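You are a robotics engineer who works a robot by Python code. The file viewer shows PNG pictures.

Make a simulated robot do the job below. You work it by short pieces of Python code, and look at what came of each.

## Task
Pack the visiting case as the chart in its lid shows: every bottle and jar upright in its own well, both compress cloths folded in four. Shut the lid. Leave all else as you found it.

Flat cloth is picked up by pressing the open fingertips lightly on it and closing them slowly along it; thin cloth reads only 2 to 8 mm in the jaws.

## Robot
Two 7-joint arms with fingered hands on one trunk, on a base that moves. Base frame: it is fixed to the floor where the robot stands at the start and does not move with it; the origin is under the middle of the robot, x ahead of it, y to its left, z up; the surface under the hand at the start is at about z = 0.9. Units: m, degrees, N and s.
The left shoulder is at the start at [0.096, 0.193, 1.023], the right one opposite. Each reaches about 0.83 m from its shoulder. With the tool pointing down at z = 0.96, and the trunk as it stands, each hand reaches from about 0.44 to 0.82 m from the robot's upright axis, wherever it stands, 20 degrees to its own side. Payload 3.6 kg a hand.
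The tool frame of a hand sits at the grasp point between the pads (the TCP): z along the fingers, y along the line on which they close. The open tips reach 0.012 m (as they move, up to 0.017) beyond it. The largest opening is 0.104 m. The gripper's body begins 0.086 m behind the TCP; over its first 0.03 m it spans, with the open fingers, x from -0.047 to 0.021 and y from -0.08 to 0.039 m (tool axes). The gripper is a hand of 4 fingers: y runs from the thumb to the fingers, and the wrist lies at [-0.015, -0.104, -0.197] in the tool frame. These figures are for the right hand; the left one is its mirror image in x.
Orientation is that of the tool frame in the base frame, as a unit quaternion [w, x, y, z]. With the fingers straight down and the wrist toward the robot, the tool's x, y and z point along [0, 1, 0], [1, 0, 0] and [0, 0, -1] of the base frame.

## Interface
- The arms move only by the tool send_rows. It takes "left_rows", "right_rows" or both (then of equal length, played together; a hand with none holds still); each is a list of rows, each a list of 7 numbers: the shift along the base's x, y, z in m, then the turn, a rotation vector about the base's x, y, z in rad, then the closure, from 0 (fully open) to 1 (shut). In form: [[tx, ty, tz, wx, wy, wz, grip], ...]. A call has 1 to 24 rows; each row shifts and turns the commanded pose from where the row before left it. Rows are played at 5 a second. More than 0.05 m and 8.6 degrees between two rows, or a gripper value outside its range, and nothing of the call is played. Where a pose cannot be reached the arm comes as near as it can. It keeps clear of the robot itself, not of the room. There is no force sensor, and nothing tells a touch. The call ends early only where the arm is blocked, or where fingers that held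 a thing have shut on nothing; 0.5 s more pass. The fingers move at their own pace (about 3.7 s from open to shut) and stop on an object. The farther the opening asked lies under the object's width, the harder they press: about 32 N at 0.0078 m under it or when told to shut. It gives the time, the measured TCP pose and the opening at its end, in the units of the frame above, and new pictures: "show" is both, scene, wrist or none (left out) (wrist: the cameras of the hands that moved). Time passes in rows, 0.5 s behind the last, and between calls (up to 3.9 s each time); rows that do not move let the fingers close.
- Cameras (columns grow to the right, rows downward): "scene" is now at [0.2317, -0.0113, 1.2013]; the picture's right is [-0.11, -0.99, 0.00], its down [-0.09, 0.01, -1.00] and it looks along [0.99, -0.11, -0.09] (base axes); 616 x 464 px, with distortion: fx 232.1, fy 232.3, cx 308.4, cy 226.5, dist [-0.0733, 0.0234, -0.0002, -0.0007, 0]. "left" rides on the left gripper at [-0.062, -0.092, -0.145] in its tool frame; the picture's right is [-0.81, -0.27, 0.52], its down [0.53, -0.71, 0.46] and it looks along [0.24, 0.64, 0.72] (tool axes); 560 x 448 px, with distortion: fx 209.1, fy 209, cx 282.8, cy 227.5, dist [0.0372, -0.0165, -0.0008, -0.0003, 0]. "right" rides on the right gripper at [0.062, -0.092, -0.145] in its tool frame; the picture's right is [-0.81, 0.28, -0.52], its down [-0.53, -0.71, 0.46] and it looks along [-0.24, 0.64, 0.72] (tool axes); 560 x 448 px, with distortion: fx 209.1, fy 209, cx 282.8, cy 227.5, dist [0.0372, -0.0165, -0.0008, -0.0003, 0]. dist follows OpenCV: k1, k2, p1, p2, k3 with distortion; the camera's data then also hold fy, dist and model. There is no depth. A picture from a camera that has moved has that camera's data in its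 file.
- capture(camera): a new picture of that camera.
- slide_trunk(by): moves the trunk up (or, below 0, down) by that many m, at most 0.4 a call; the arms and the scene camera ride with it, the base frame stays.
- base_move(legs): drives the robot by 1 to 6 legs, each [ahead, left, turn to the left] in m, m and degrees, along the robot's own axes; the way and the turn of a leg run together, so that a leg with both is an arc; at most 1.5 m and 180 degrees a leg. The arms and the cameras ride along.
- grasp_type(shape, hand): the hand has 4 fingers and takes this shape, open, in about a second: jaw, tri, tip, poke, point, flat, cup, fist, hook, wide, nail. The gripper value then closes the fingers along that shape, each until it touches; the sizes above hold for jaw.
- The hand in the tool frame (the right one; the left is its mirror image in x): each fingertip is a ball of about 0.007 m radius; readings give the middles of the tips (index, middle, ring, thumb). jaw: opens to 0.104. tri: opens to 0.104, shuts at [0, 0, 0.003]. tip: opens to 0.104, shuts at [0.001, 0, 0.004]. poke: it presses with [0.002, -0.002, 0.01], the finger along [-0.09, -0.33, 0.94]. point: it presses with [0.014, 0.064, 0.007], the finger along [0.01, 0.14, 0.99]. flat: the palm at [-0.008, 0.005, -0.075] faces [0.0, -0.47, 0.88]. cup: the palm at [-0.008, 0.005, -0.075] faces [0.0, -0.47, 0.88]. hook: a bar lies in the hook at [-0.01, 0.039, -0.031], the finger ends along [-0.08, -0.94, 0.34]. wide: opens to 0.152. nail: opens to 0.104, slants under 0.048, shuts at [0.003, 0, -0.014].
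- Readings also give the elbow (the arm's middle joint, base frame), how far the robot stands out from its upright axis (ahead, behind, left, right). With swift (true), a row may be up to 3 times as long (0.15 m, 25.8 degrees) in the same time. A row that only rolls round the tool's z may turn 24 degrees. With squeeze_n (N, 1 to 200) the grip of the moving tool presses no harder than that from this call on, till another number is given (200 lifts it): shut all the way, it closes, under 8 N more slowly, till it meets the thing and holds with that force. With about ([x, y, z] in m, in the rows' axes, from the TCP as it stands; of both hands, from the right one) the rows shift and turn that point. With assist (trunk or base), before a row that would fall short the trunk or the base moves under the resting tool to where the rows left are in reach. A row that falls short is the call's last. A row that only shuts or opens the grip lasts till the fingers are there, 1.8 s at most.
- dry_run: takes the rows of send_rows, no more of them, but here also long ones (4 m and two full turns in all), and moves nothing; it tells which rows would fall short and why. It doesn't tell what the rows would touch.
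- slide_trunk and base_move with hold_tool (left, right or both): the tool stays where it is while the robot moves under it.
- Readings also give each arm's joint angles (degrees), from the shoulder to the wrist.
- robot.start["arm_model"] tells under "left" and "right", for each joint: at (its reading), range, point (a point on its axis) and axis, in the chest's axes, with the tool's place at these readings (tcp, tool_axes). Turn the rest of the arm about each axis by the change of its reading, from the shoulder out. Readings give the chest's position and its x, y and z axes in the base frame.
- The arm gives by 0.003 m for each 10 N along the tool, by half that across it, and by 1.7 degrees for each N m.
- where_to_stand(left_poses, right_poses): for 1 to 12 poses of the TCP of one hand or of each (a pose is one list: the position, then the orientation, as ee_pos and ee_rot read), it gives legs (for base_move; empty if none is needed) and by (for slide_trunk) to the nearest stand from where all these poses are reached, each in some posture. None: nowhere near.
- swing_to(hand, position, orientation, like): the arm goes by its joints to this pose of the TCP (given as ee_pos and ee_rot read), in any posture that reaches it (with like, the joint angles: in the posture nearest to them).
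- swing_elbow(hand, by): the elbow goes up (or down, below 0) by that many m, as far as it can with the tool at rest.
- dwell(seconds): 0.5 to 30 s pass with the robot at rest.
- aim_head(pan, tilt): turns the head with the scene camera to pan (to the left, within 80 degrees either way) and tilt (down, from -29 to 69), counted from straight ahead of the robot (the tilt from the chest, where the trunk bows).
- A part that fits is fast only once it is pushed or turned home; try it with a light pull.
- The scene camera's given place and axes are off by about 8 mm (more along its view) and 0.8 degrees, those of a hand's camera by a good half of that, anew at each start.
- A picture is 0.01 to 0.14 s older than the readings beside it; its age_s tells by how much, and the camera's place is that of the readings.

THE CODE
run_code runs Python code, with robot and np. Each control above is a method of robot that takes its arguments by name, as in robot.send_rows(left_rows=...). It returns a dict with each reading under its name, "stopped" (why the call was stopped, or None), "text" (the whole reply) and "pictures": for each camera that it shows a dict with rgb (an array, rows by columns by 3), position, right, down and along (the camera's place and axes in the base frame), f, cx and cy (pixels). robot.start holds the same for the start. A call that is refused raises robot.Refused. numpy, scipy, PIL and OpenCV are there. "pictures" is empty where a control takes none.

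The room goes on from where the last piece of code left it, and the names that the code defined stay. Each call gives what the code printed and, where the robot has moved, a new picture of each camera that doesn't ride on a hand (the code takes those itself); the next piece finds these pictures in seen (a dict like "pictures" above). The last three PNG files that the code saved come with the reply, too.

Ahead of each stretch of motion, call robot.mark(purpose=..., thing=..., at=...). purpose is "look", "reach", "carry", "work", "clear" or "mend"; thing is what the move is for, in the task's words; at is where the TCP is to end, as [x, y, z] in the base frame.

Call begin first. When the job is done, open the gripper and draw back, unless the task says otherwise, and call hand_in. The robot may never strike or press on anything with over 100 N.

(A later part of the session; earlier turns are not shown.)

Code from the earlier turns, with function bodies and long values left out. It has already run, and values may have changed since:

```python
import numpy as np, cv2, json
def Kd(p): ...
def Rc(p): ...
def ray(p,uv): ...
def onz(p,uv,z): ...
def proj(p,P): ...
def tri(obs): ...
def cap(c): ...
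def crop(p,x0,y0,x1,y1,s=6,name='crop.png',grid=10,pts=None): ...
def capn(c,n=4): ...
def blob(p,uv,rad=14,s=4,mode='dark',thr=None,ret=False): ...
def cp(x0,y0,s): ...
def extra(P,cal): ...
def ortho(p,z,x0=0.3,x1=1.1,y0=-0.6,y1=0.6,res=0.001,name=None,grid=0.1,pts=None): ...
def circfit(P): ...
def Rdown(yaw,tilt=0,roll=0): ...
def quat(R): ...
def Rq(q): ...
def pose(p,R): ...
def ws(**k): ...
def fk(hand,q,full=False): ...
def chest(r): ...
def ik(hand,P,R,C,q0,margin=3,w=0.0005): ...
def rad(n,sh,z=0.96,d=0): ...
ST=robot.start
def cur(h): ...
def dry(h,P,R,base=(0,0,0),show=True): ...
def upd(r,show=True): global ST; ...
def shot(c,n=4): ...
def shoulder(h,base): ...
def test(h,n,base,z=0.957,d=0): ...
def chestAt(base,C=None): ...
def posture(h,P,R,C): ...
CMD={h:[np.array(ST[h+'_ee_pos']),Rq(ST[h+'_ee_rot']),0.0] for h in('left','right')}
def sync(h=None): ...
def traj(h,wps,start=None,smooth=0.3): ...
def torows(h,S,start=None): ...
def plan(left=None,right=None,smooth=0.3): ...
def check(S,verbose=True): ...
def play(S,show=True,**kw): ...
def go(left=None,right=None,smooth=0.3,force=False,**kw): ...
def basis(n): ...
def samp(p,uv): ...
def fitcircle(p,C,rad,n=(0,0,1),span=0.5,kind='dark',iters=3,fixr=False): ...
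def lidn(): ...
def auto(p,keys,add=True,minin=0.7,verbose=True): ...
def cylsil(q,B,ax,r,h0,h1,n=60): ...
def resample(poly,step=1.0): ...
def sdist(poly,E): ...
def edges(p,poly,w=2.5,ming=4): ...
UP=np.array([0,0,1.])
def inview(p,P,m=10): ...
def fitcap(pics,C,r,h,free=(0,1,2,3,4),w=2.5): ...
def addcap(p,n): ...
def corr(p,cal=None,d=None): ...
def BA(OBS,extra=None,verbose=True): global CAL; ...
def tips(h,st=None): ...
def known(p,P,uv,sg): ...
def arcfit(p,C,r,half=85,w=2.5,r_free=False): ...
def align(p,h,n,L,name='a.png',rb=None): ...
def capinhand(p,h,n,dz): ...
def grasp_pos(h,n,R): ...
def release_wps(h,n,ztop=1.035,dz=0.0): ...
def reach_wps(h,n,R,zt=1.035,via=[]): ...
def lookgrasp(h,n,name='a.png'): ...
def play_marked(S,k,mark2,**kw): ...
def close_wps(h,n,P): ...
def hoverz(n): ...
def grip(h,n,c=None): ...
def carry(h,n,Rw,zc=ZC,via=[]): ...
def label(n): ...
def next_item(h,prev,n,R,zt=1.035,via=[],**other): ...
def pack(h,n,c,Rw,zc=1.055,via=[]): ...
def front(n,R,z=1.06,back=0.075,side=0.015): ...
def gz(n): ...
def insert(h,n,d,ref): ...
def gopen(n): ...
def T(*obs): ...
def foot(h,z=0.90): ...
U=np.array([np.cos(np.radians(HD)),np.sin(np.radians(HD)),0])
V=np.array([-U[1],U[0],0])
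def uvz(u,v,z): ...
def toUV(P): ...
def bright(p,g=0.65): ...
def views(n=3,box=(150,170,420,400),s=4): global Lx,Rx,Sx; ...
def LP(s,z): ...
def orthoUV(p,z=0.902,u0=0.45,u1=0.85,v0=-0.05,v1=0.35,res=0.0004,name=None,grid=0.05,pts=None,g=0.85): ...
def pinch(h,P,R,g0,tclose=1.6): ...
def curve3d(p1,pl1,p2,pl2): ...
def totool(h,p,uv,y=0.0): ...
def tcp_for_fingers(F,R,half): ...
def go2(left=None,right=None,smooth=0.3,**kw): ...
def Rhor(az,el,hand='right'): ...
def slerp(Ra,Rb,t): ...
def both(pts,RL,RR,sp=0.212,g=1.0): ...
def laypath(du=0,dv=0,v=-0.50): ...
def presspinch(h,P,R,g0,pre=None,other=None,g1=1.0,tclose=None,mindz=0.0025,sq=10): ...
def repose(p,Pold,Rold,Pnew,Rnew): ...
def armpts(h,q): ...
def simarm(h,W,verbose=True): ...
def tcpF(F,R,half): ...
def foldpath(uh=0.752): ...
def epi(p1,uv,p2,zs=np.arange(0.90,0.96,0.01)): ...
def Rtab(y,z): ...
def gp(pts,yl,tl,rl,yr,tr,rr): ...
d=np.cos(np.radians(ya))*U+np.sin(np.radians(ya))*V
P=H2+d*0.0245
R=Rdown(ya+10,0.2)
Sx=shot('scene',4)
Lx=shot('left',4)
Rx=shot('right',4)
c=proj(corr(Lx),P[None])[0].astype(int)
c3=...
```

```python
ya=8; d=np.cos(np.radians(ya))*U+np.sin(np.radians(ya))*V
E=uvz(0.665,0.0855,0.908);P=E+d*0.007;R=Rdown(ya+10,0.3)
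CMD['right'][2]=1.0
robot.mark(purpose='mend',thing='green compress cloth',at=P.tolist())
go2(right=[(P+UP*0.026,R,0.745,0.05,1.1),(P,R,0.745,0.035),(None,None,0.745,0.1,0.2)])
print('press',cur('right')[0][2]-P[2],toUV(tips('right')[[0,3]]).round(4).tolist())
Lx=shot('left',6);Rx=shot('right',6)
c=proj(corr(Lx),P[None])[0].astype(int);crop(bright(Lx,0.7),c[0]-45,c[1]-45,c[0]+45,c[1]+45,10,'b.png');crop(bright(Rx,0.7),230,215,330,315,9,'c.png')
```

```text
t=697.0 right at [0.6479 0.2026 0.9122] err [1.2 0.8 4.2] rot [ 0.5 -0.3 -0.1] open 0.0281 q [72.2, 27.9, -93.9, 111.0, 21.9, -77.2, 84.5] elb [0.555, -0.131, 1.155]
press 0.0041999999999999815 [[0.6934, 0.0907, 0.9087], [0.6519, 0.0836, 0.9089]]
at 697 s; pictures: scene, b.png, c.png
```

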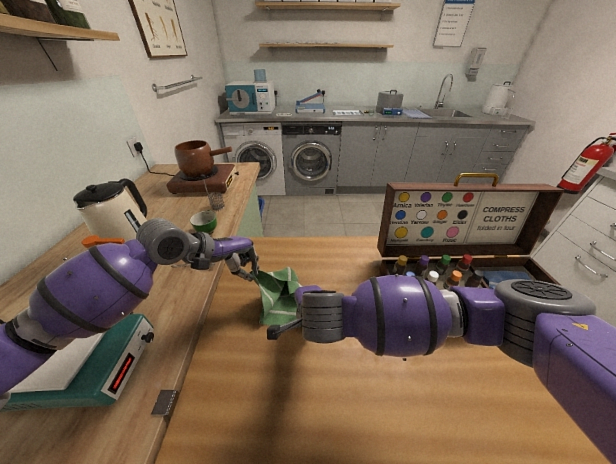

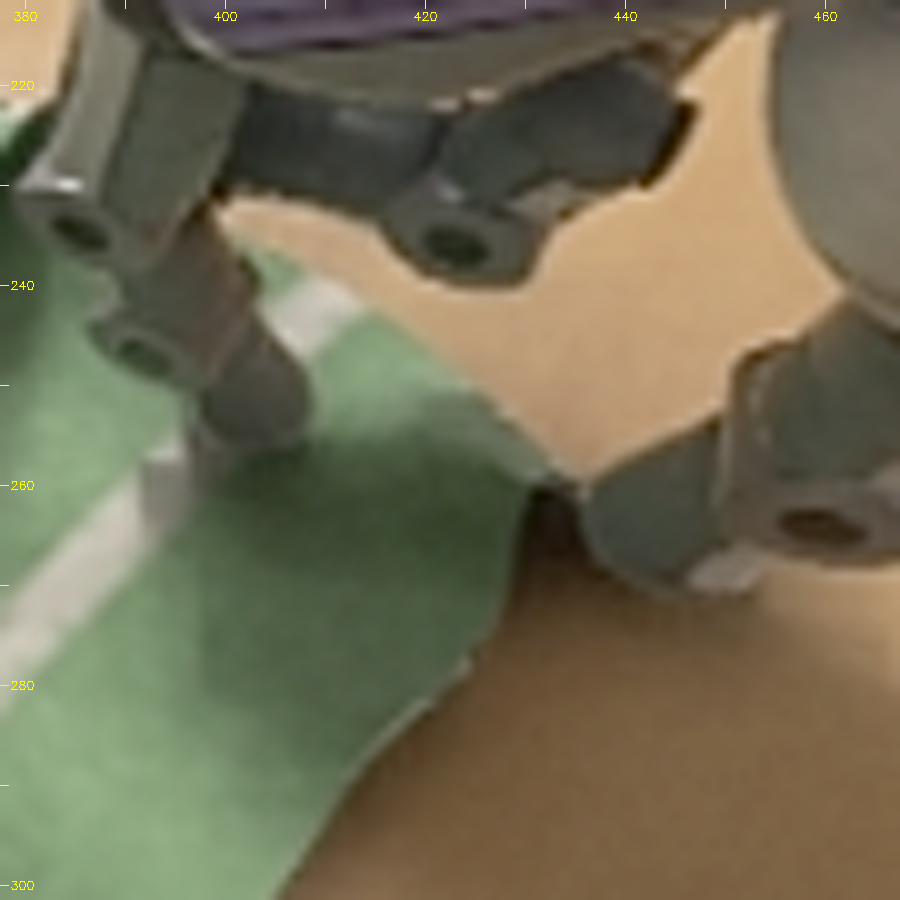

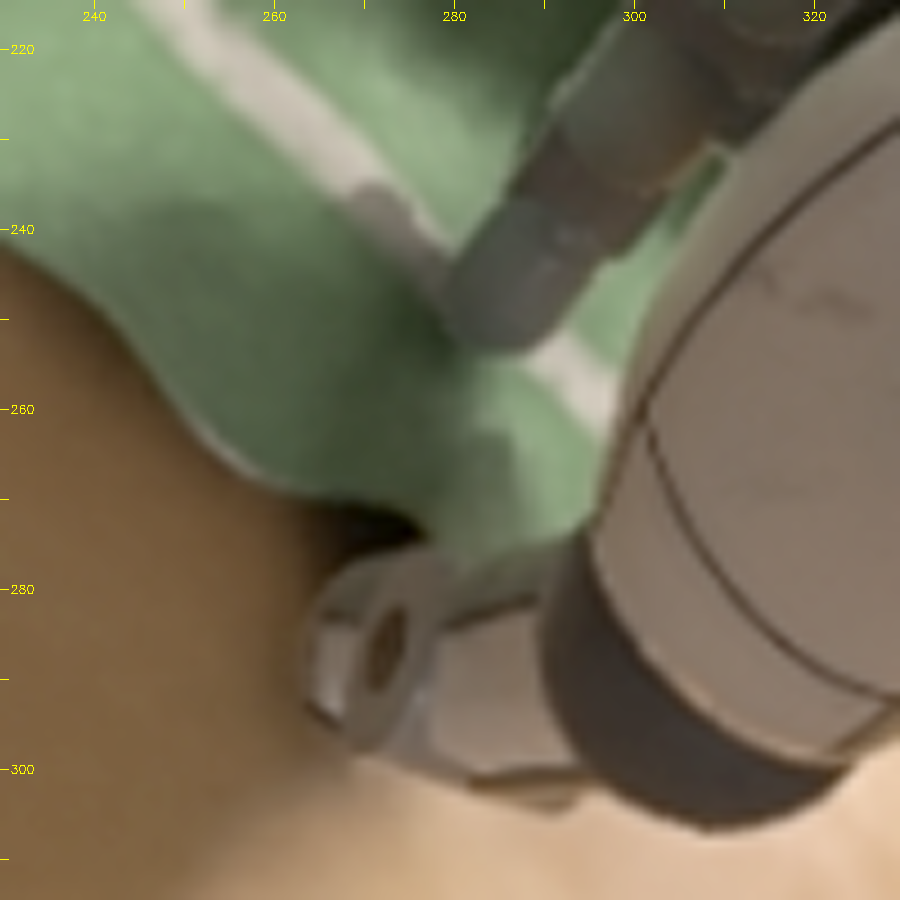

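```python
print(toUV(T((Lx,(430.8,260.3)),(Rx,(274.5,271.5)))).round(4))
tp=tips('right')[[0,3]];print(proj(corr(Lx),tp).round(1),proj(corr(Rx),tp).round(1))
for z in (0.903,0.906,0.909,0.912):
    q=uvz(0.665,0.0855,z);print(z,proj(corr(Lx),q[None]).round(1),proj(corr(Rx),q[None]).round(1))
```

```text
[0.6388 0.2013 0.9084] [[0.2, 1.2], [1.5, -0.2]]
[0.6641 0.0873 0.9084]
[[401.9 251.8]
 [445.5 264.1]] [[285.7 245.2]
 [274.  285.5]]
0.903 [[430.  262.5]] [[275.  273.7]]
0.906 [[430.5 261.1]] [[276.7 272.7]]
0.909 [[430.9 259.7]] [[278.5 271.6]]
0.912 [[431.4 258.2]] [[280.3 270.4]]
at 697 s; pictures: none, as the robot has not moved
```

```python
go2(right=[(P+d*0.008,R,1.0,0.1,1.2),(None,None,1.0,0.1,0.4)],squeeze_n=10)
print(np.array(ST['right_fingertips'])[[0,3]],toUV(tips('right')[[0,3]]).round(4).tolist())
Lx=shot('left',4);Rx=shot('right',4)
c=proj(corr(Lx),P[None])[0].astype(int);crop(bright(Lx,0.7),c[0]-45,c[1]-45,c[0]+45,c[1]+45,10,'b.png');crop(bright(Rx,0.7),230,215,330,315,9,'c.png')
```

```text
t=699.2 right at [0.654  0.205  0.9109] err [-0.3  0.7  2.9] rot [-0.  -0.2 -0. ] open 0.0116 q [72.4, 27.2, -93.6, 109.3, 22.6, -76.6, 83.5] elb [0.556, -0.127, 1.155]
[[ 0.0015  0.0056  0.002 ]
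 [ 0.0008 -0.0091  0.0005]] [[0.685, 0.0906, 0.9089], [0.6705, 0.0878, 0.9103]]
at 700 s; pictures: scene, b.png, c.png
```

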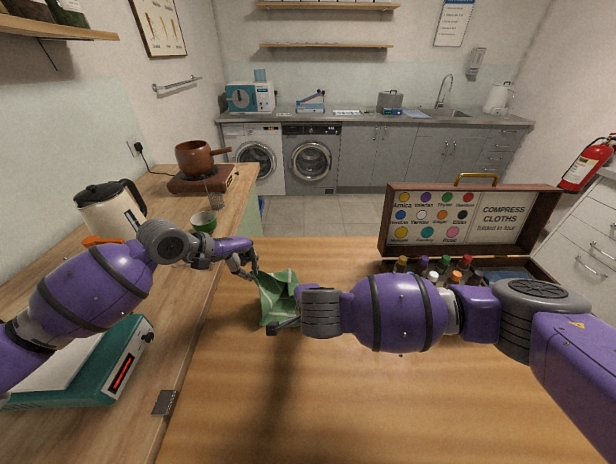

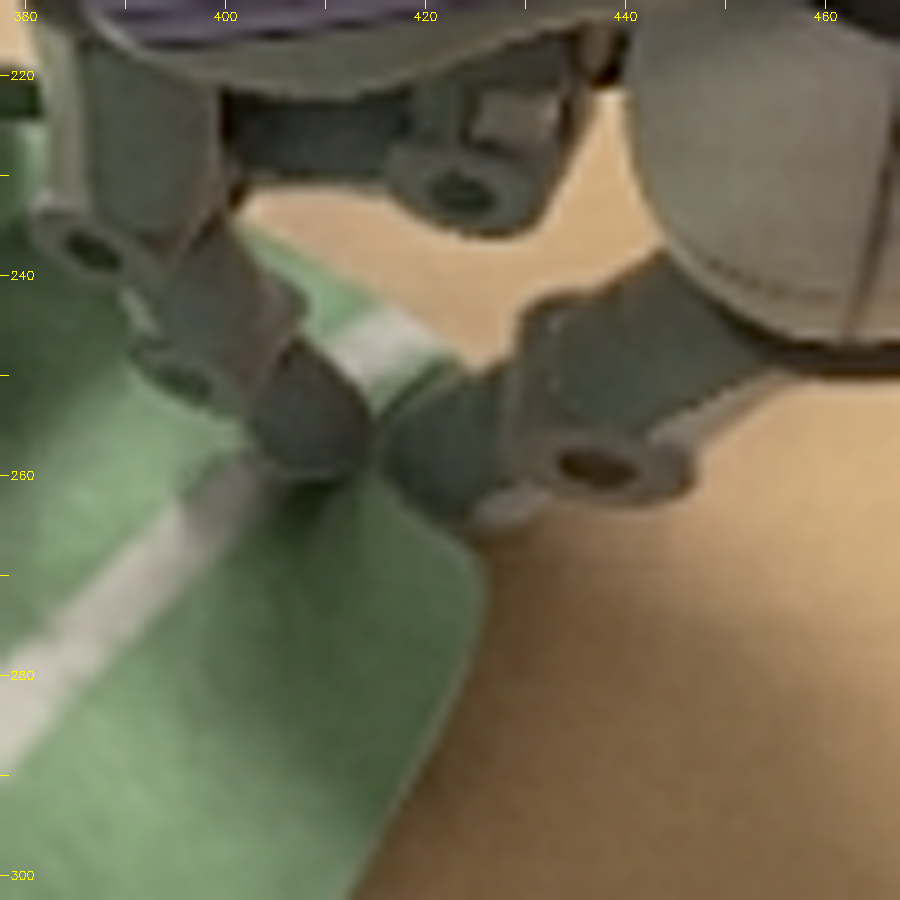

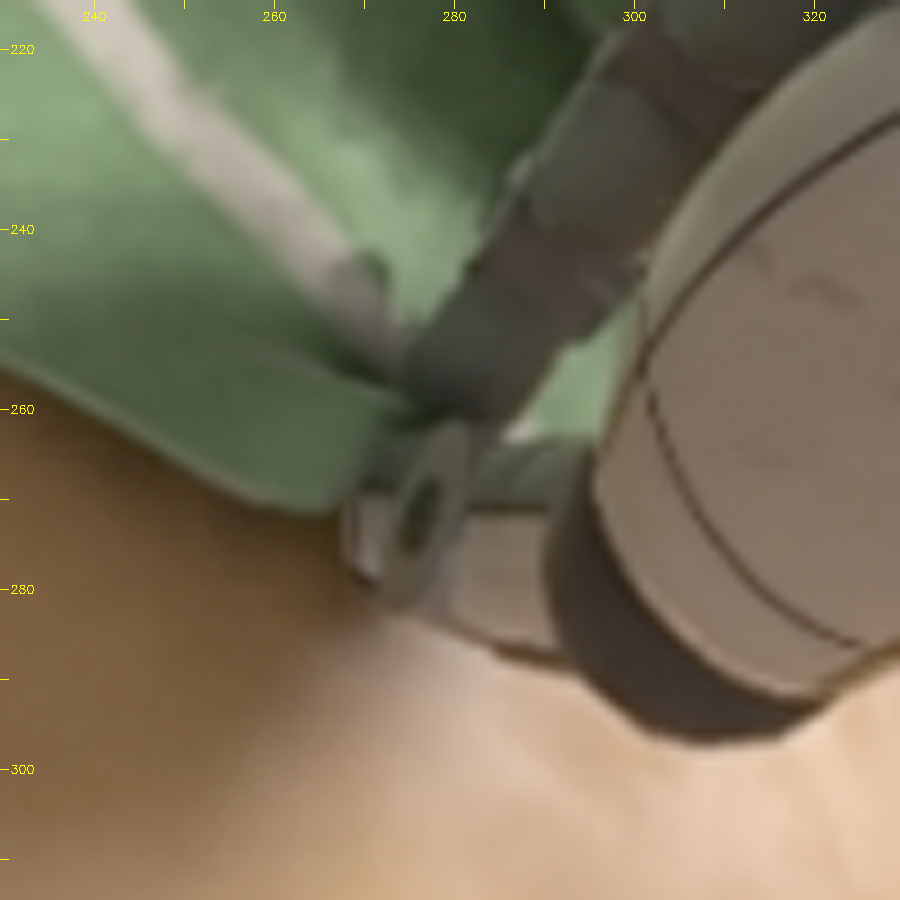

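```python
WL=[(uvz(0.745,0.218,1.01),Rdown(-18,6,-16),1.0,1.0,0.8),(uvz(0.742,0.222,1.05),Rdown(-10,8,-20),1.0,1.0,1.0),(uvz(0.74,0.226,1.11),Rdown(-5,8,-25),1.0,1.0,0.9)]
WR=[(uvz(0.685,0.075,0.955),Rdown(18,2,2),1.0,1.0,0.8),(uvz(0.72,0.025,1.04),Rdown(18,5,6),1.0,1.0,1.0),(uvz(0.74,0.004,1.11),Rdown(18,6,8),1.0,1.0,0.9)]
robot.mark(purpose='work',thing='green compress cloth',at=WR[-1][0].tolist())
go2(left=WL,right=WR)
print(np.array(ST['right_fingertips'])[[0,3]],np.array(ST['left_fingertips'])[[0,3]])
views(3,box=(190,190,400,350),s=5)
```

```text
t=703.7 left at [0.6898 0.3514 1.1097] err [ 0.3  0.3 -0.3] rot [ 0.2 -0.  -0. ] open 0.0043 q [52.8, 51.6, -33.1, 113.5, 66.9, -63.1, 34.7] elb [0.332, 0.581, 1.16]
t=703.7 right at [0.7279 0.1326 1.11  ] err [-0.2  0.2  0. ] rot [-0.1 -0.1  0.2] open 0.0084 q [90.8, 47.5, -79.0, 119.1, 49.6, -70.8, 69.1] elb [0.548, -0.224, 1.262]
[[ 0.0022  0.007   0.0024]
 [ 0.0002 -0.0073  0.0031]] [[-0.0024  0.0065  0.0032]
 [ 0.0017 -0.0071  0.0023]]
at 705 s; pictures: scene, a.png, b.png, c.png
```

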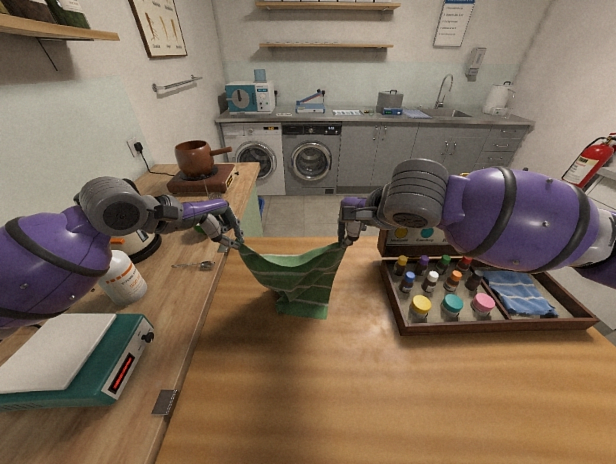

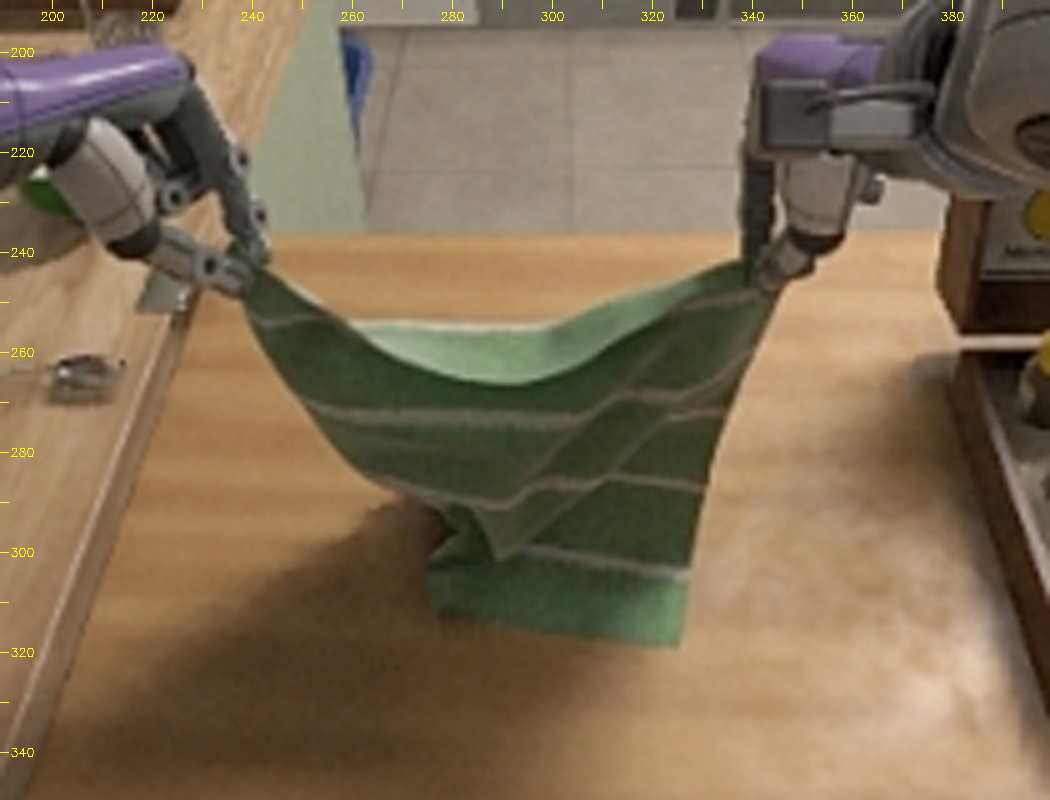

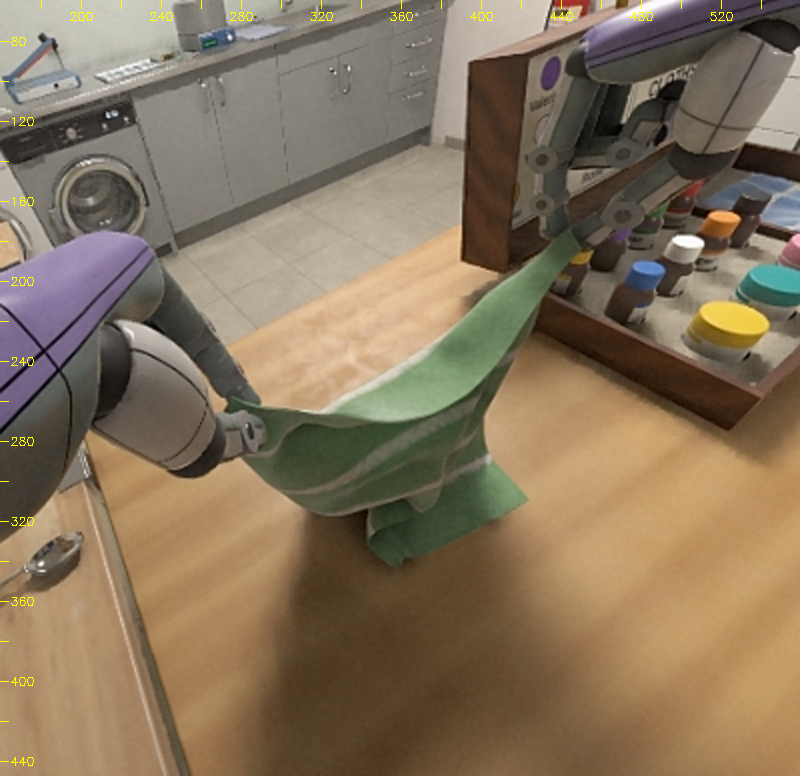

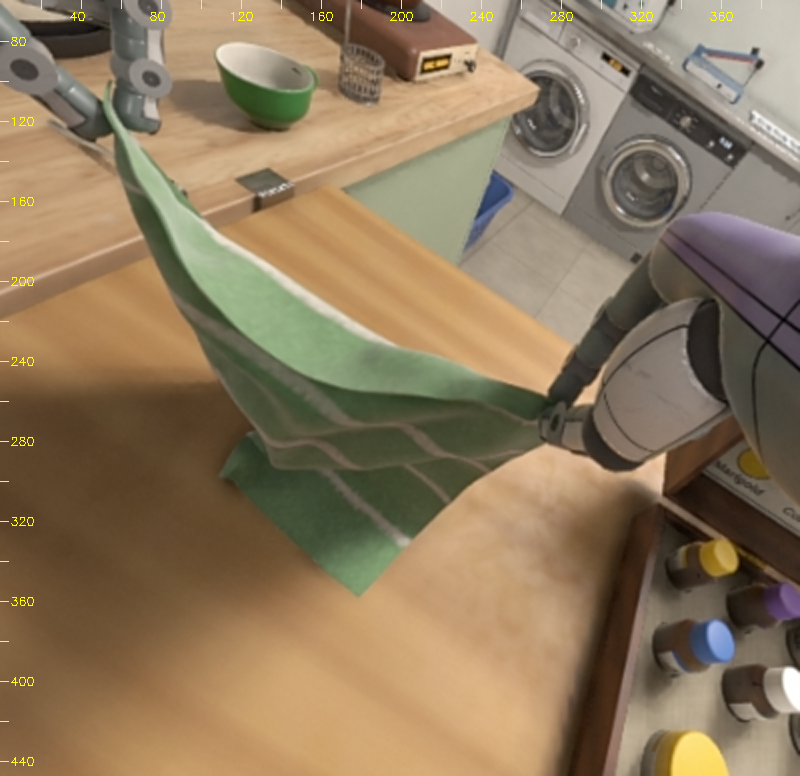

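```python
WL=[(uvz(0.76,0.234,1.215),Rdown(-3,8,-25),1.0,0.11)]
WR=[(uvz(0.76,-0.007,1.215),Rdown(16,6,10),1.0,0.11)]
go2(left=WL,right=WR)
print(np.array(ST['right_fingertips'])[[0,3]],np.array(ST['left_fingertips'])[[0,3]])
views(1,box=(190,150,400,330),s=5)
```

```text
t=710.6 left at [0.708  0.3622 1.2145] err [ 0.2 -0.2 -0.5] rot [ 0.2 -0.  -0.3] open 0.0043 q [69.2, 48.0, -31.7, 107.8, 72.6, -76.5, 37.3] elb [0.378, 0.576, 1.203]
t=710.6 right at [0.7498 0.125  1.2152] err [ 0.1 -0.1  0.2] rot [-0.   0.2 -0.1] open 0.0085 q [101.4, 45.9, -72.1, 111.8, 64.4, -77.1, 62.8] elb [0.554, -0.217, 1.309]
[[ 0.0022  0.007   0.0024]
 [-0.0009 -0.0075  0.0024]] [[-0.0024  0.0065  0.0032]
 [ 0.0017 -0.0071  0.0023]]
at 711 s; pictures: scene, a.png, b.png, c.png
```

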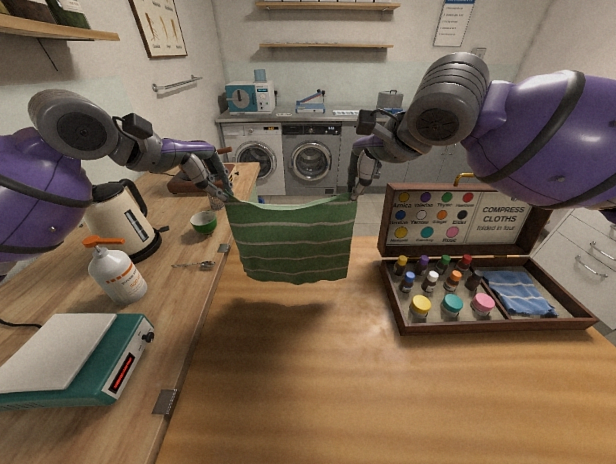

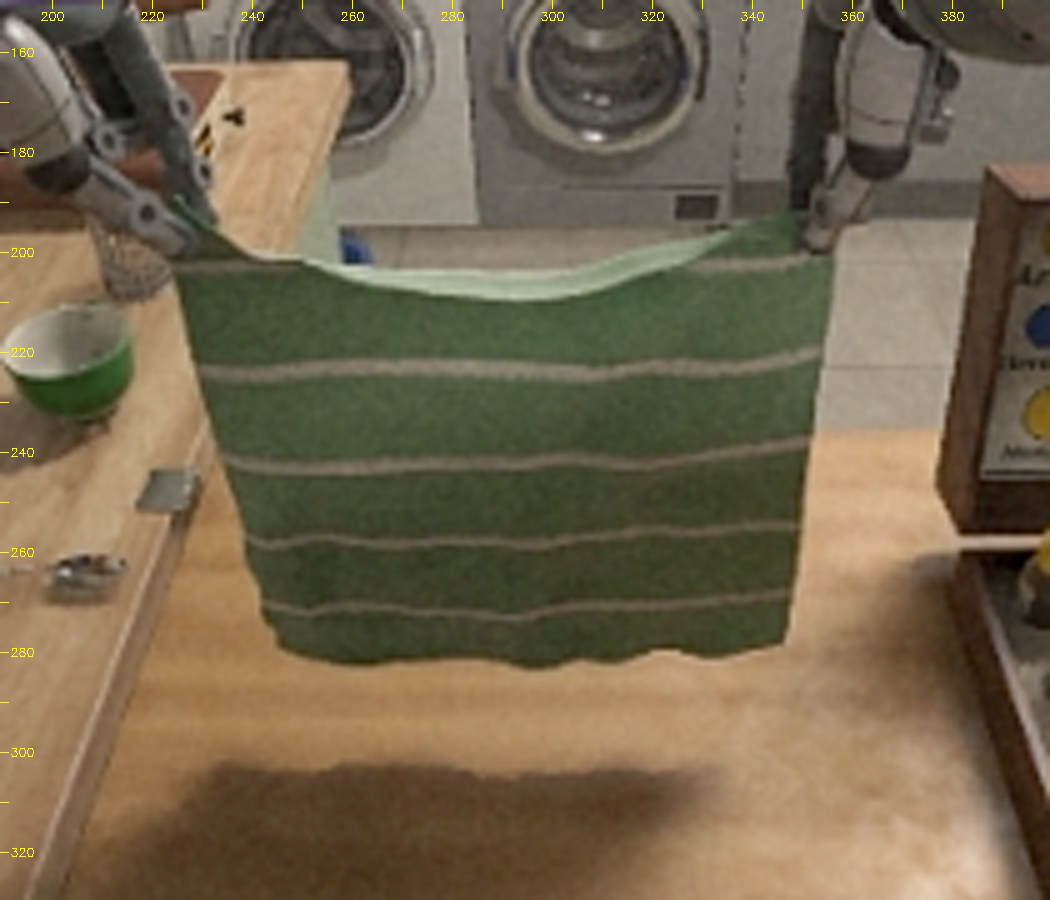

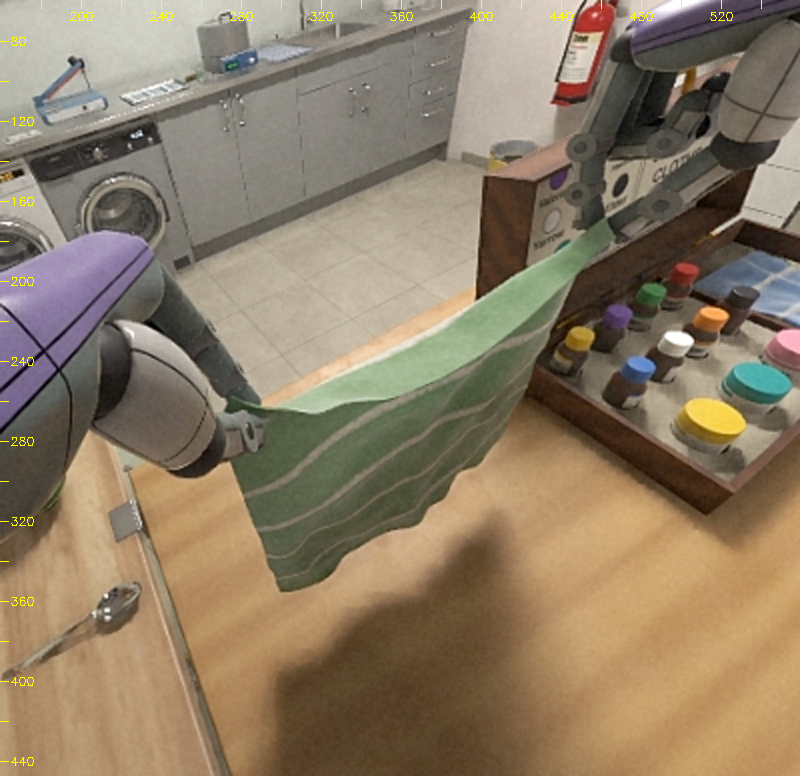

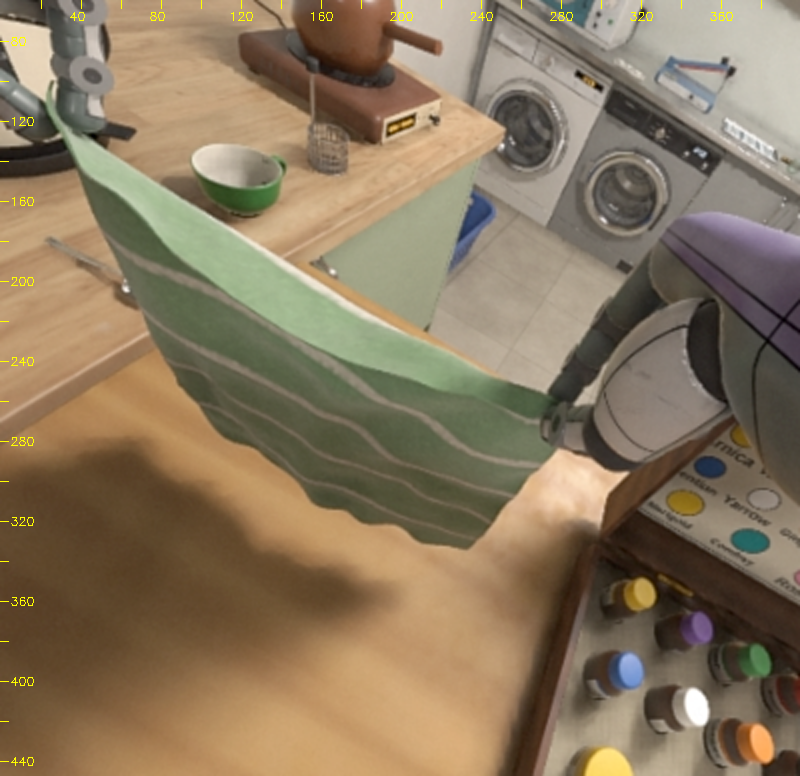

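```python
print(toUV(T((Sx,(246,280)),(Lx,(300,355)),(Rx,(89,252)))).round(3),toUV(T((Sx,(346,278)),(Rx,(233,334)))).round(3))
uh=0.785;vL,vR=0.235,-0.009
pts=[(uh,1.158,0.9),(uh-0.027,1.145,0.6),(uh-0.075,1.111,0.6),(uh-0.14,1.056,0.8),(uh-0.205,1.0,0.9)]
WL,WR=gp(pts,[-3,-3,-5,-8,-10],[8,8,6,0,-8],[-25,-25,-25,-28,-30],[16,16,17,19,21],[6,6,5,0,-6],[10,10,13,17,20])
robot.mark(purpose='work',thing='green compress cloth',at=WR[-1][0].tolist())
go2(left=WL,right=WR)
Sx=shot('scene',3);Lx=shot('left',3);Rx=shot('right',3)
orthoUV(Sx,0.90,0.53,0.85,-0.08,0.31,0.0004,'a.png');orthoUV(Lx,0.90,0.53,0.85,-0.08,0.31,0.0004,'b.png');orthoUV(Rx,0.90,0.53,0.85,-0.08,0.31,0.0004,'c.png')
```

```text
[0.7139 0.3737 0.9607] [[-1.8, -3.4], [-1.3, 0.5], [0.9, 7.1]]
[0.7736 0.1111 0.9362] [[-0.5, -0.1], [0.6, 0.6]]
[0.768 0.244 0.961] [ 0.781 -0.025  0.936]
t=715.7 left at [0.5299 0.3321 0.9995] err [-0.5 -0.  -0.5] rot [-0.   0.1  0. ] open 0.0042 q [27.0, 68.8, -33.0, 129.5, 72.9, -52.3, 37.5] elb [0.228, 0.614, 1.182]
t=715.7 right at [0.5717 0.0923 1.0003] err [-1.1  0.4  0.3] rot [ 0.1 -0.1 -0.2] open 0.0085 q [71.5, 64.7, -84.2, 139.7, 41.4, -58.2, 80.0] elb [0.47, -0.298, 1.222]
at 716 s; pictures: scene, a.png, b.png, c.png
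```

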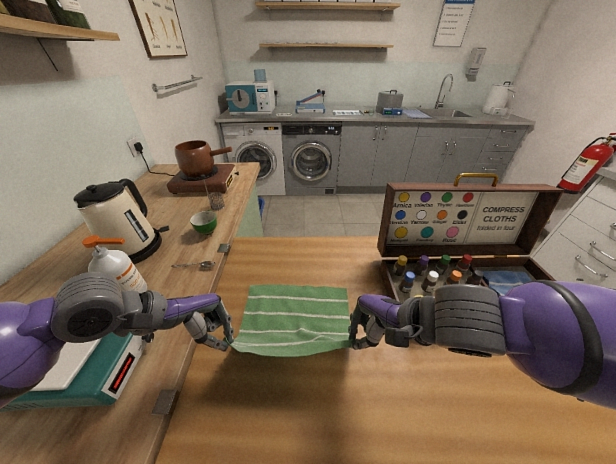

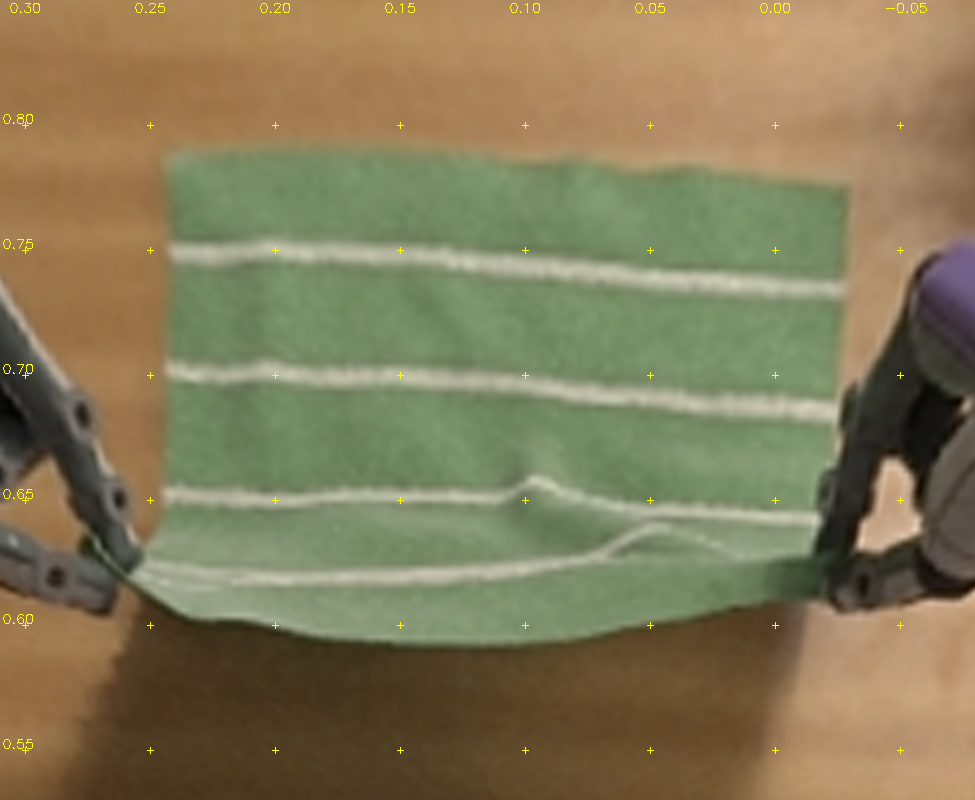

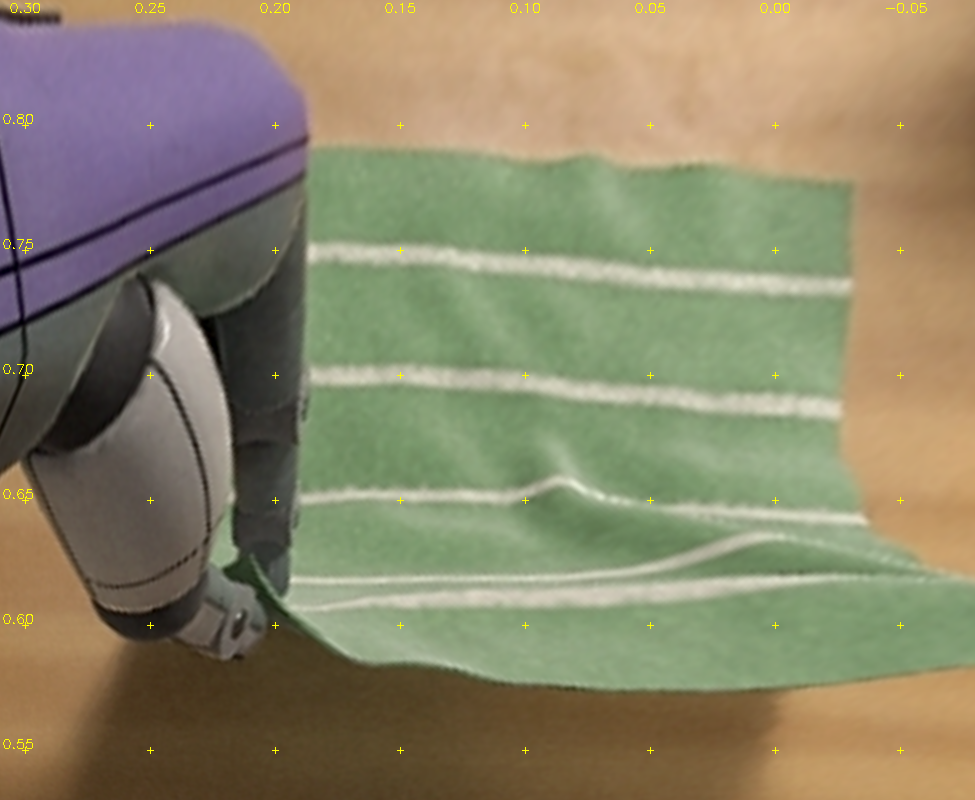

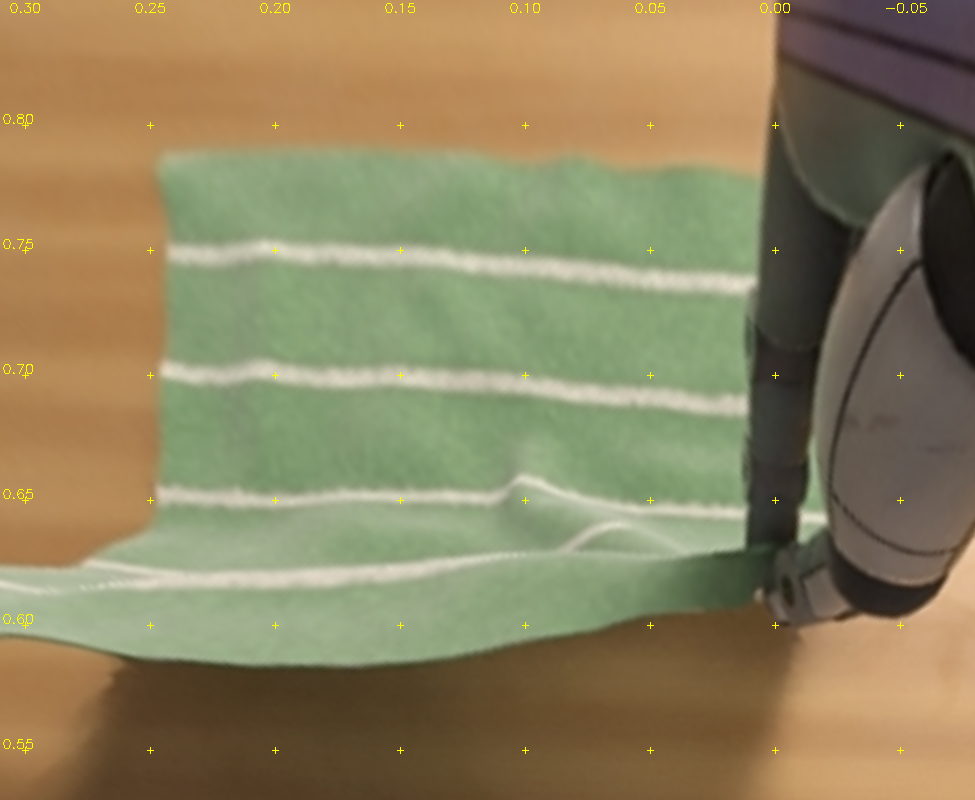

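```python
L2=[(uvz(0.635,0.233,0.998),Rdown(-8,-14,-28),1.0,1.0,0.7),(uvz(0.705,0.231,0.974),Rdown(-5,-20,-25),1.0,1.0,0.7),(uvz(0.775,0.229,0.924),Rdown(-3,-22,-22),1.0,1.0,1.0)]
R2=[(uvz(0.628,-0.011,0.996),Rdown(18,-14,17),1.0,1.0,0.7),(uvz(0.694,-0.014,0.972),Rdown(15,-20,14),1.0,1.0,0.7),(uvz(0.759,-0.016,0.924),Rdown(12,-24,12),1.0,1.0,1.0)]
robot.mark(purpose='work',thing='green compress cloth',at=R2[-1][0].tolist())
go2(left=L2,right=R2)
Sx=shot('scene',3);Lx=shot('left',3);Rx=shot('right',3)
orthoUV(Sx,0.903,0.58,0.85,-0.08,0.31,0.0004,'a.png');crop(bright(Lx,0.8),230,120,560,448,3,'b.png',grid=20);crop(bright(Rx,0.8),0,120,330,448,3,'c.png',grid=20)
```

```text
t=718.9 left at [0.7234 0.3605 0.9239] err [-0.1  0.4 -0.1] rot [-0.  -0.2 -0.1] open 0.0043 q [59.7, 31.3, -47.1, 71.1, 65.7, -73.4, 21.4] elb [0.412, 0.503, 1.128]
t=718.9 right at [0.7494 0.116  0.9244] err [-0.8 -0.   0.4] rot [-0.1  0.   0. ] open 0.0085 q [79.9, 34.4, -85.5, 80.3, 70.9, -63.3, 51.6] elb [0.565, -0.162, 1.2]
at 720 s; pictures: scene, a.png, b.png, c.png
```

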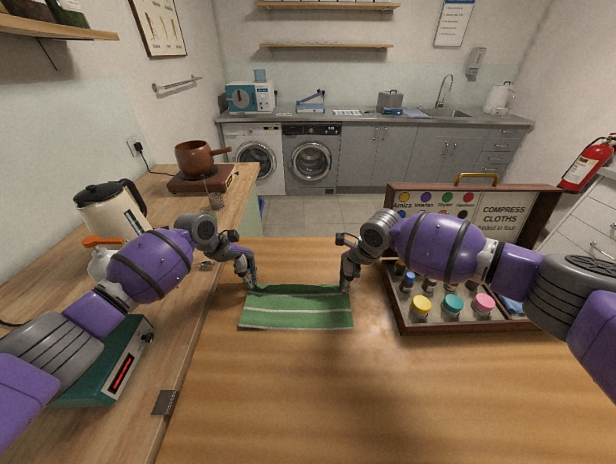

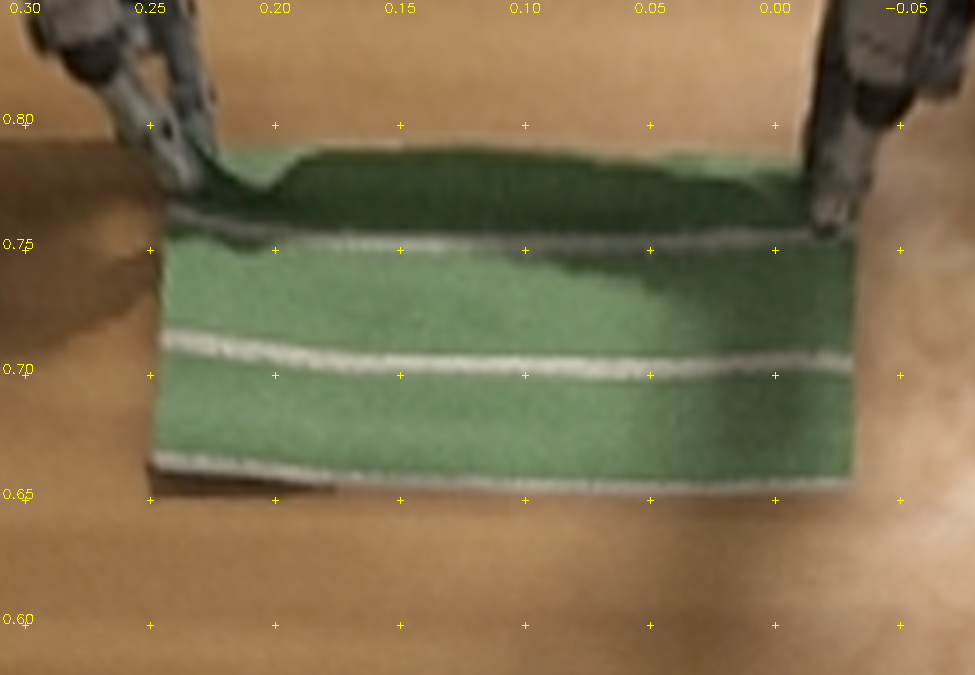

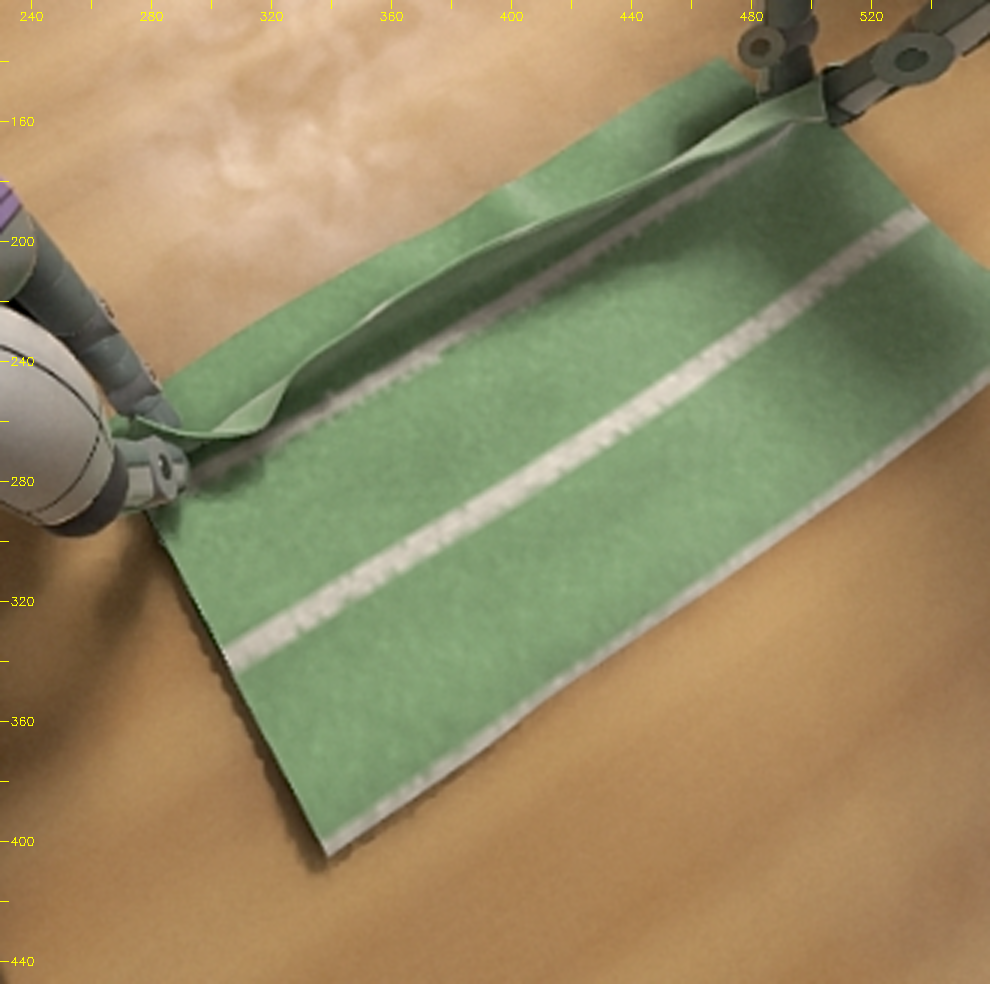

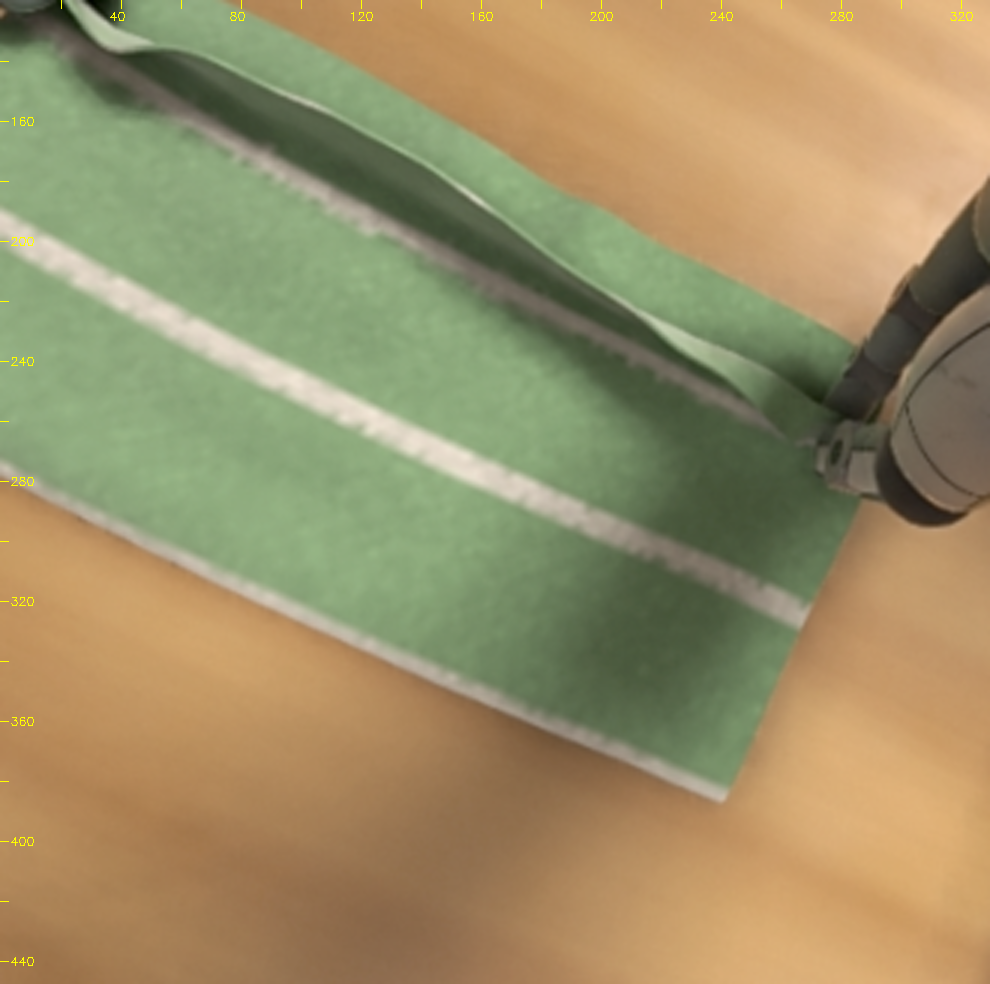

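```python
robot.mark(purpose='clear',thing='green compress cloth',at=uvz(0.80,-0.02,0.975).tolist())
WL=[(uvz(0.779,0.228,0.923),Rdown(-3,-22,-22),0.72,1.0,1.2),(uvz(0.812,0.226,0.929),Rdown(-3,-16,-20),0.70,0.045),(uvz(0.812,0.238,0.985),Rdown(-8,-4,-12),0.68,0.10),(uvz(0.70,0.29,1.07),Rdown(-25,10),0.68,0.14)]
WR=[(uvz(0.764,-0.015,0.923),Rdown(12,-24,12),0.72,1.0,1.2),(uvz(0.802,-0.013,0.929),Rdown(14,-16,12),0.70,0.05),(uvz(0.80,-0.012,0.975),Rdown(30,-4,8),0.66,0.10),(uvz(0.735,0.075,0.975),Rdown(88,0),0.50,0.14,1.0)]
go2(left=WL,right=WR)
Sx=shot('scene',3);Lx=shot('left',3);Rx=shot('right',3)
orthoUV(Sx,0.903,0.58,0.85,-0.08,0.31,0.0004,'a.png');orthoUV(Lx,0.903,0.58,0.85,-0.08,0.31,0.0004,'b.png');orthoUV(Rx,0.903,0.58,0.85,-0.08,0.31,0.0004,'c.png')
```

```text
t=725.4 left at [0.6386 0.4074 1.07  ] err [-0.4  0.3  0. ] rot [ 0.1 -0.1 -0. ] open 0.0333 q [47.2, 66.7, -36.9, 121.9, 66.3, -54.7, 11.3] elb [0.27, 0.616, 1.199]
t=725.4 right at [0.7106 0.2018 0.975 ] err [-0.2  0.3 -0. ] rot [-0.2 -0.1  0.1] open 0.0513 q [82.2, 31.8, -84.6, 86.1, 92.2, -51.2, -31.0] elb [0.572, -0.148, 1.209]
at 725 s; pictures: scene, a.png, b.png, c.png
```

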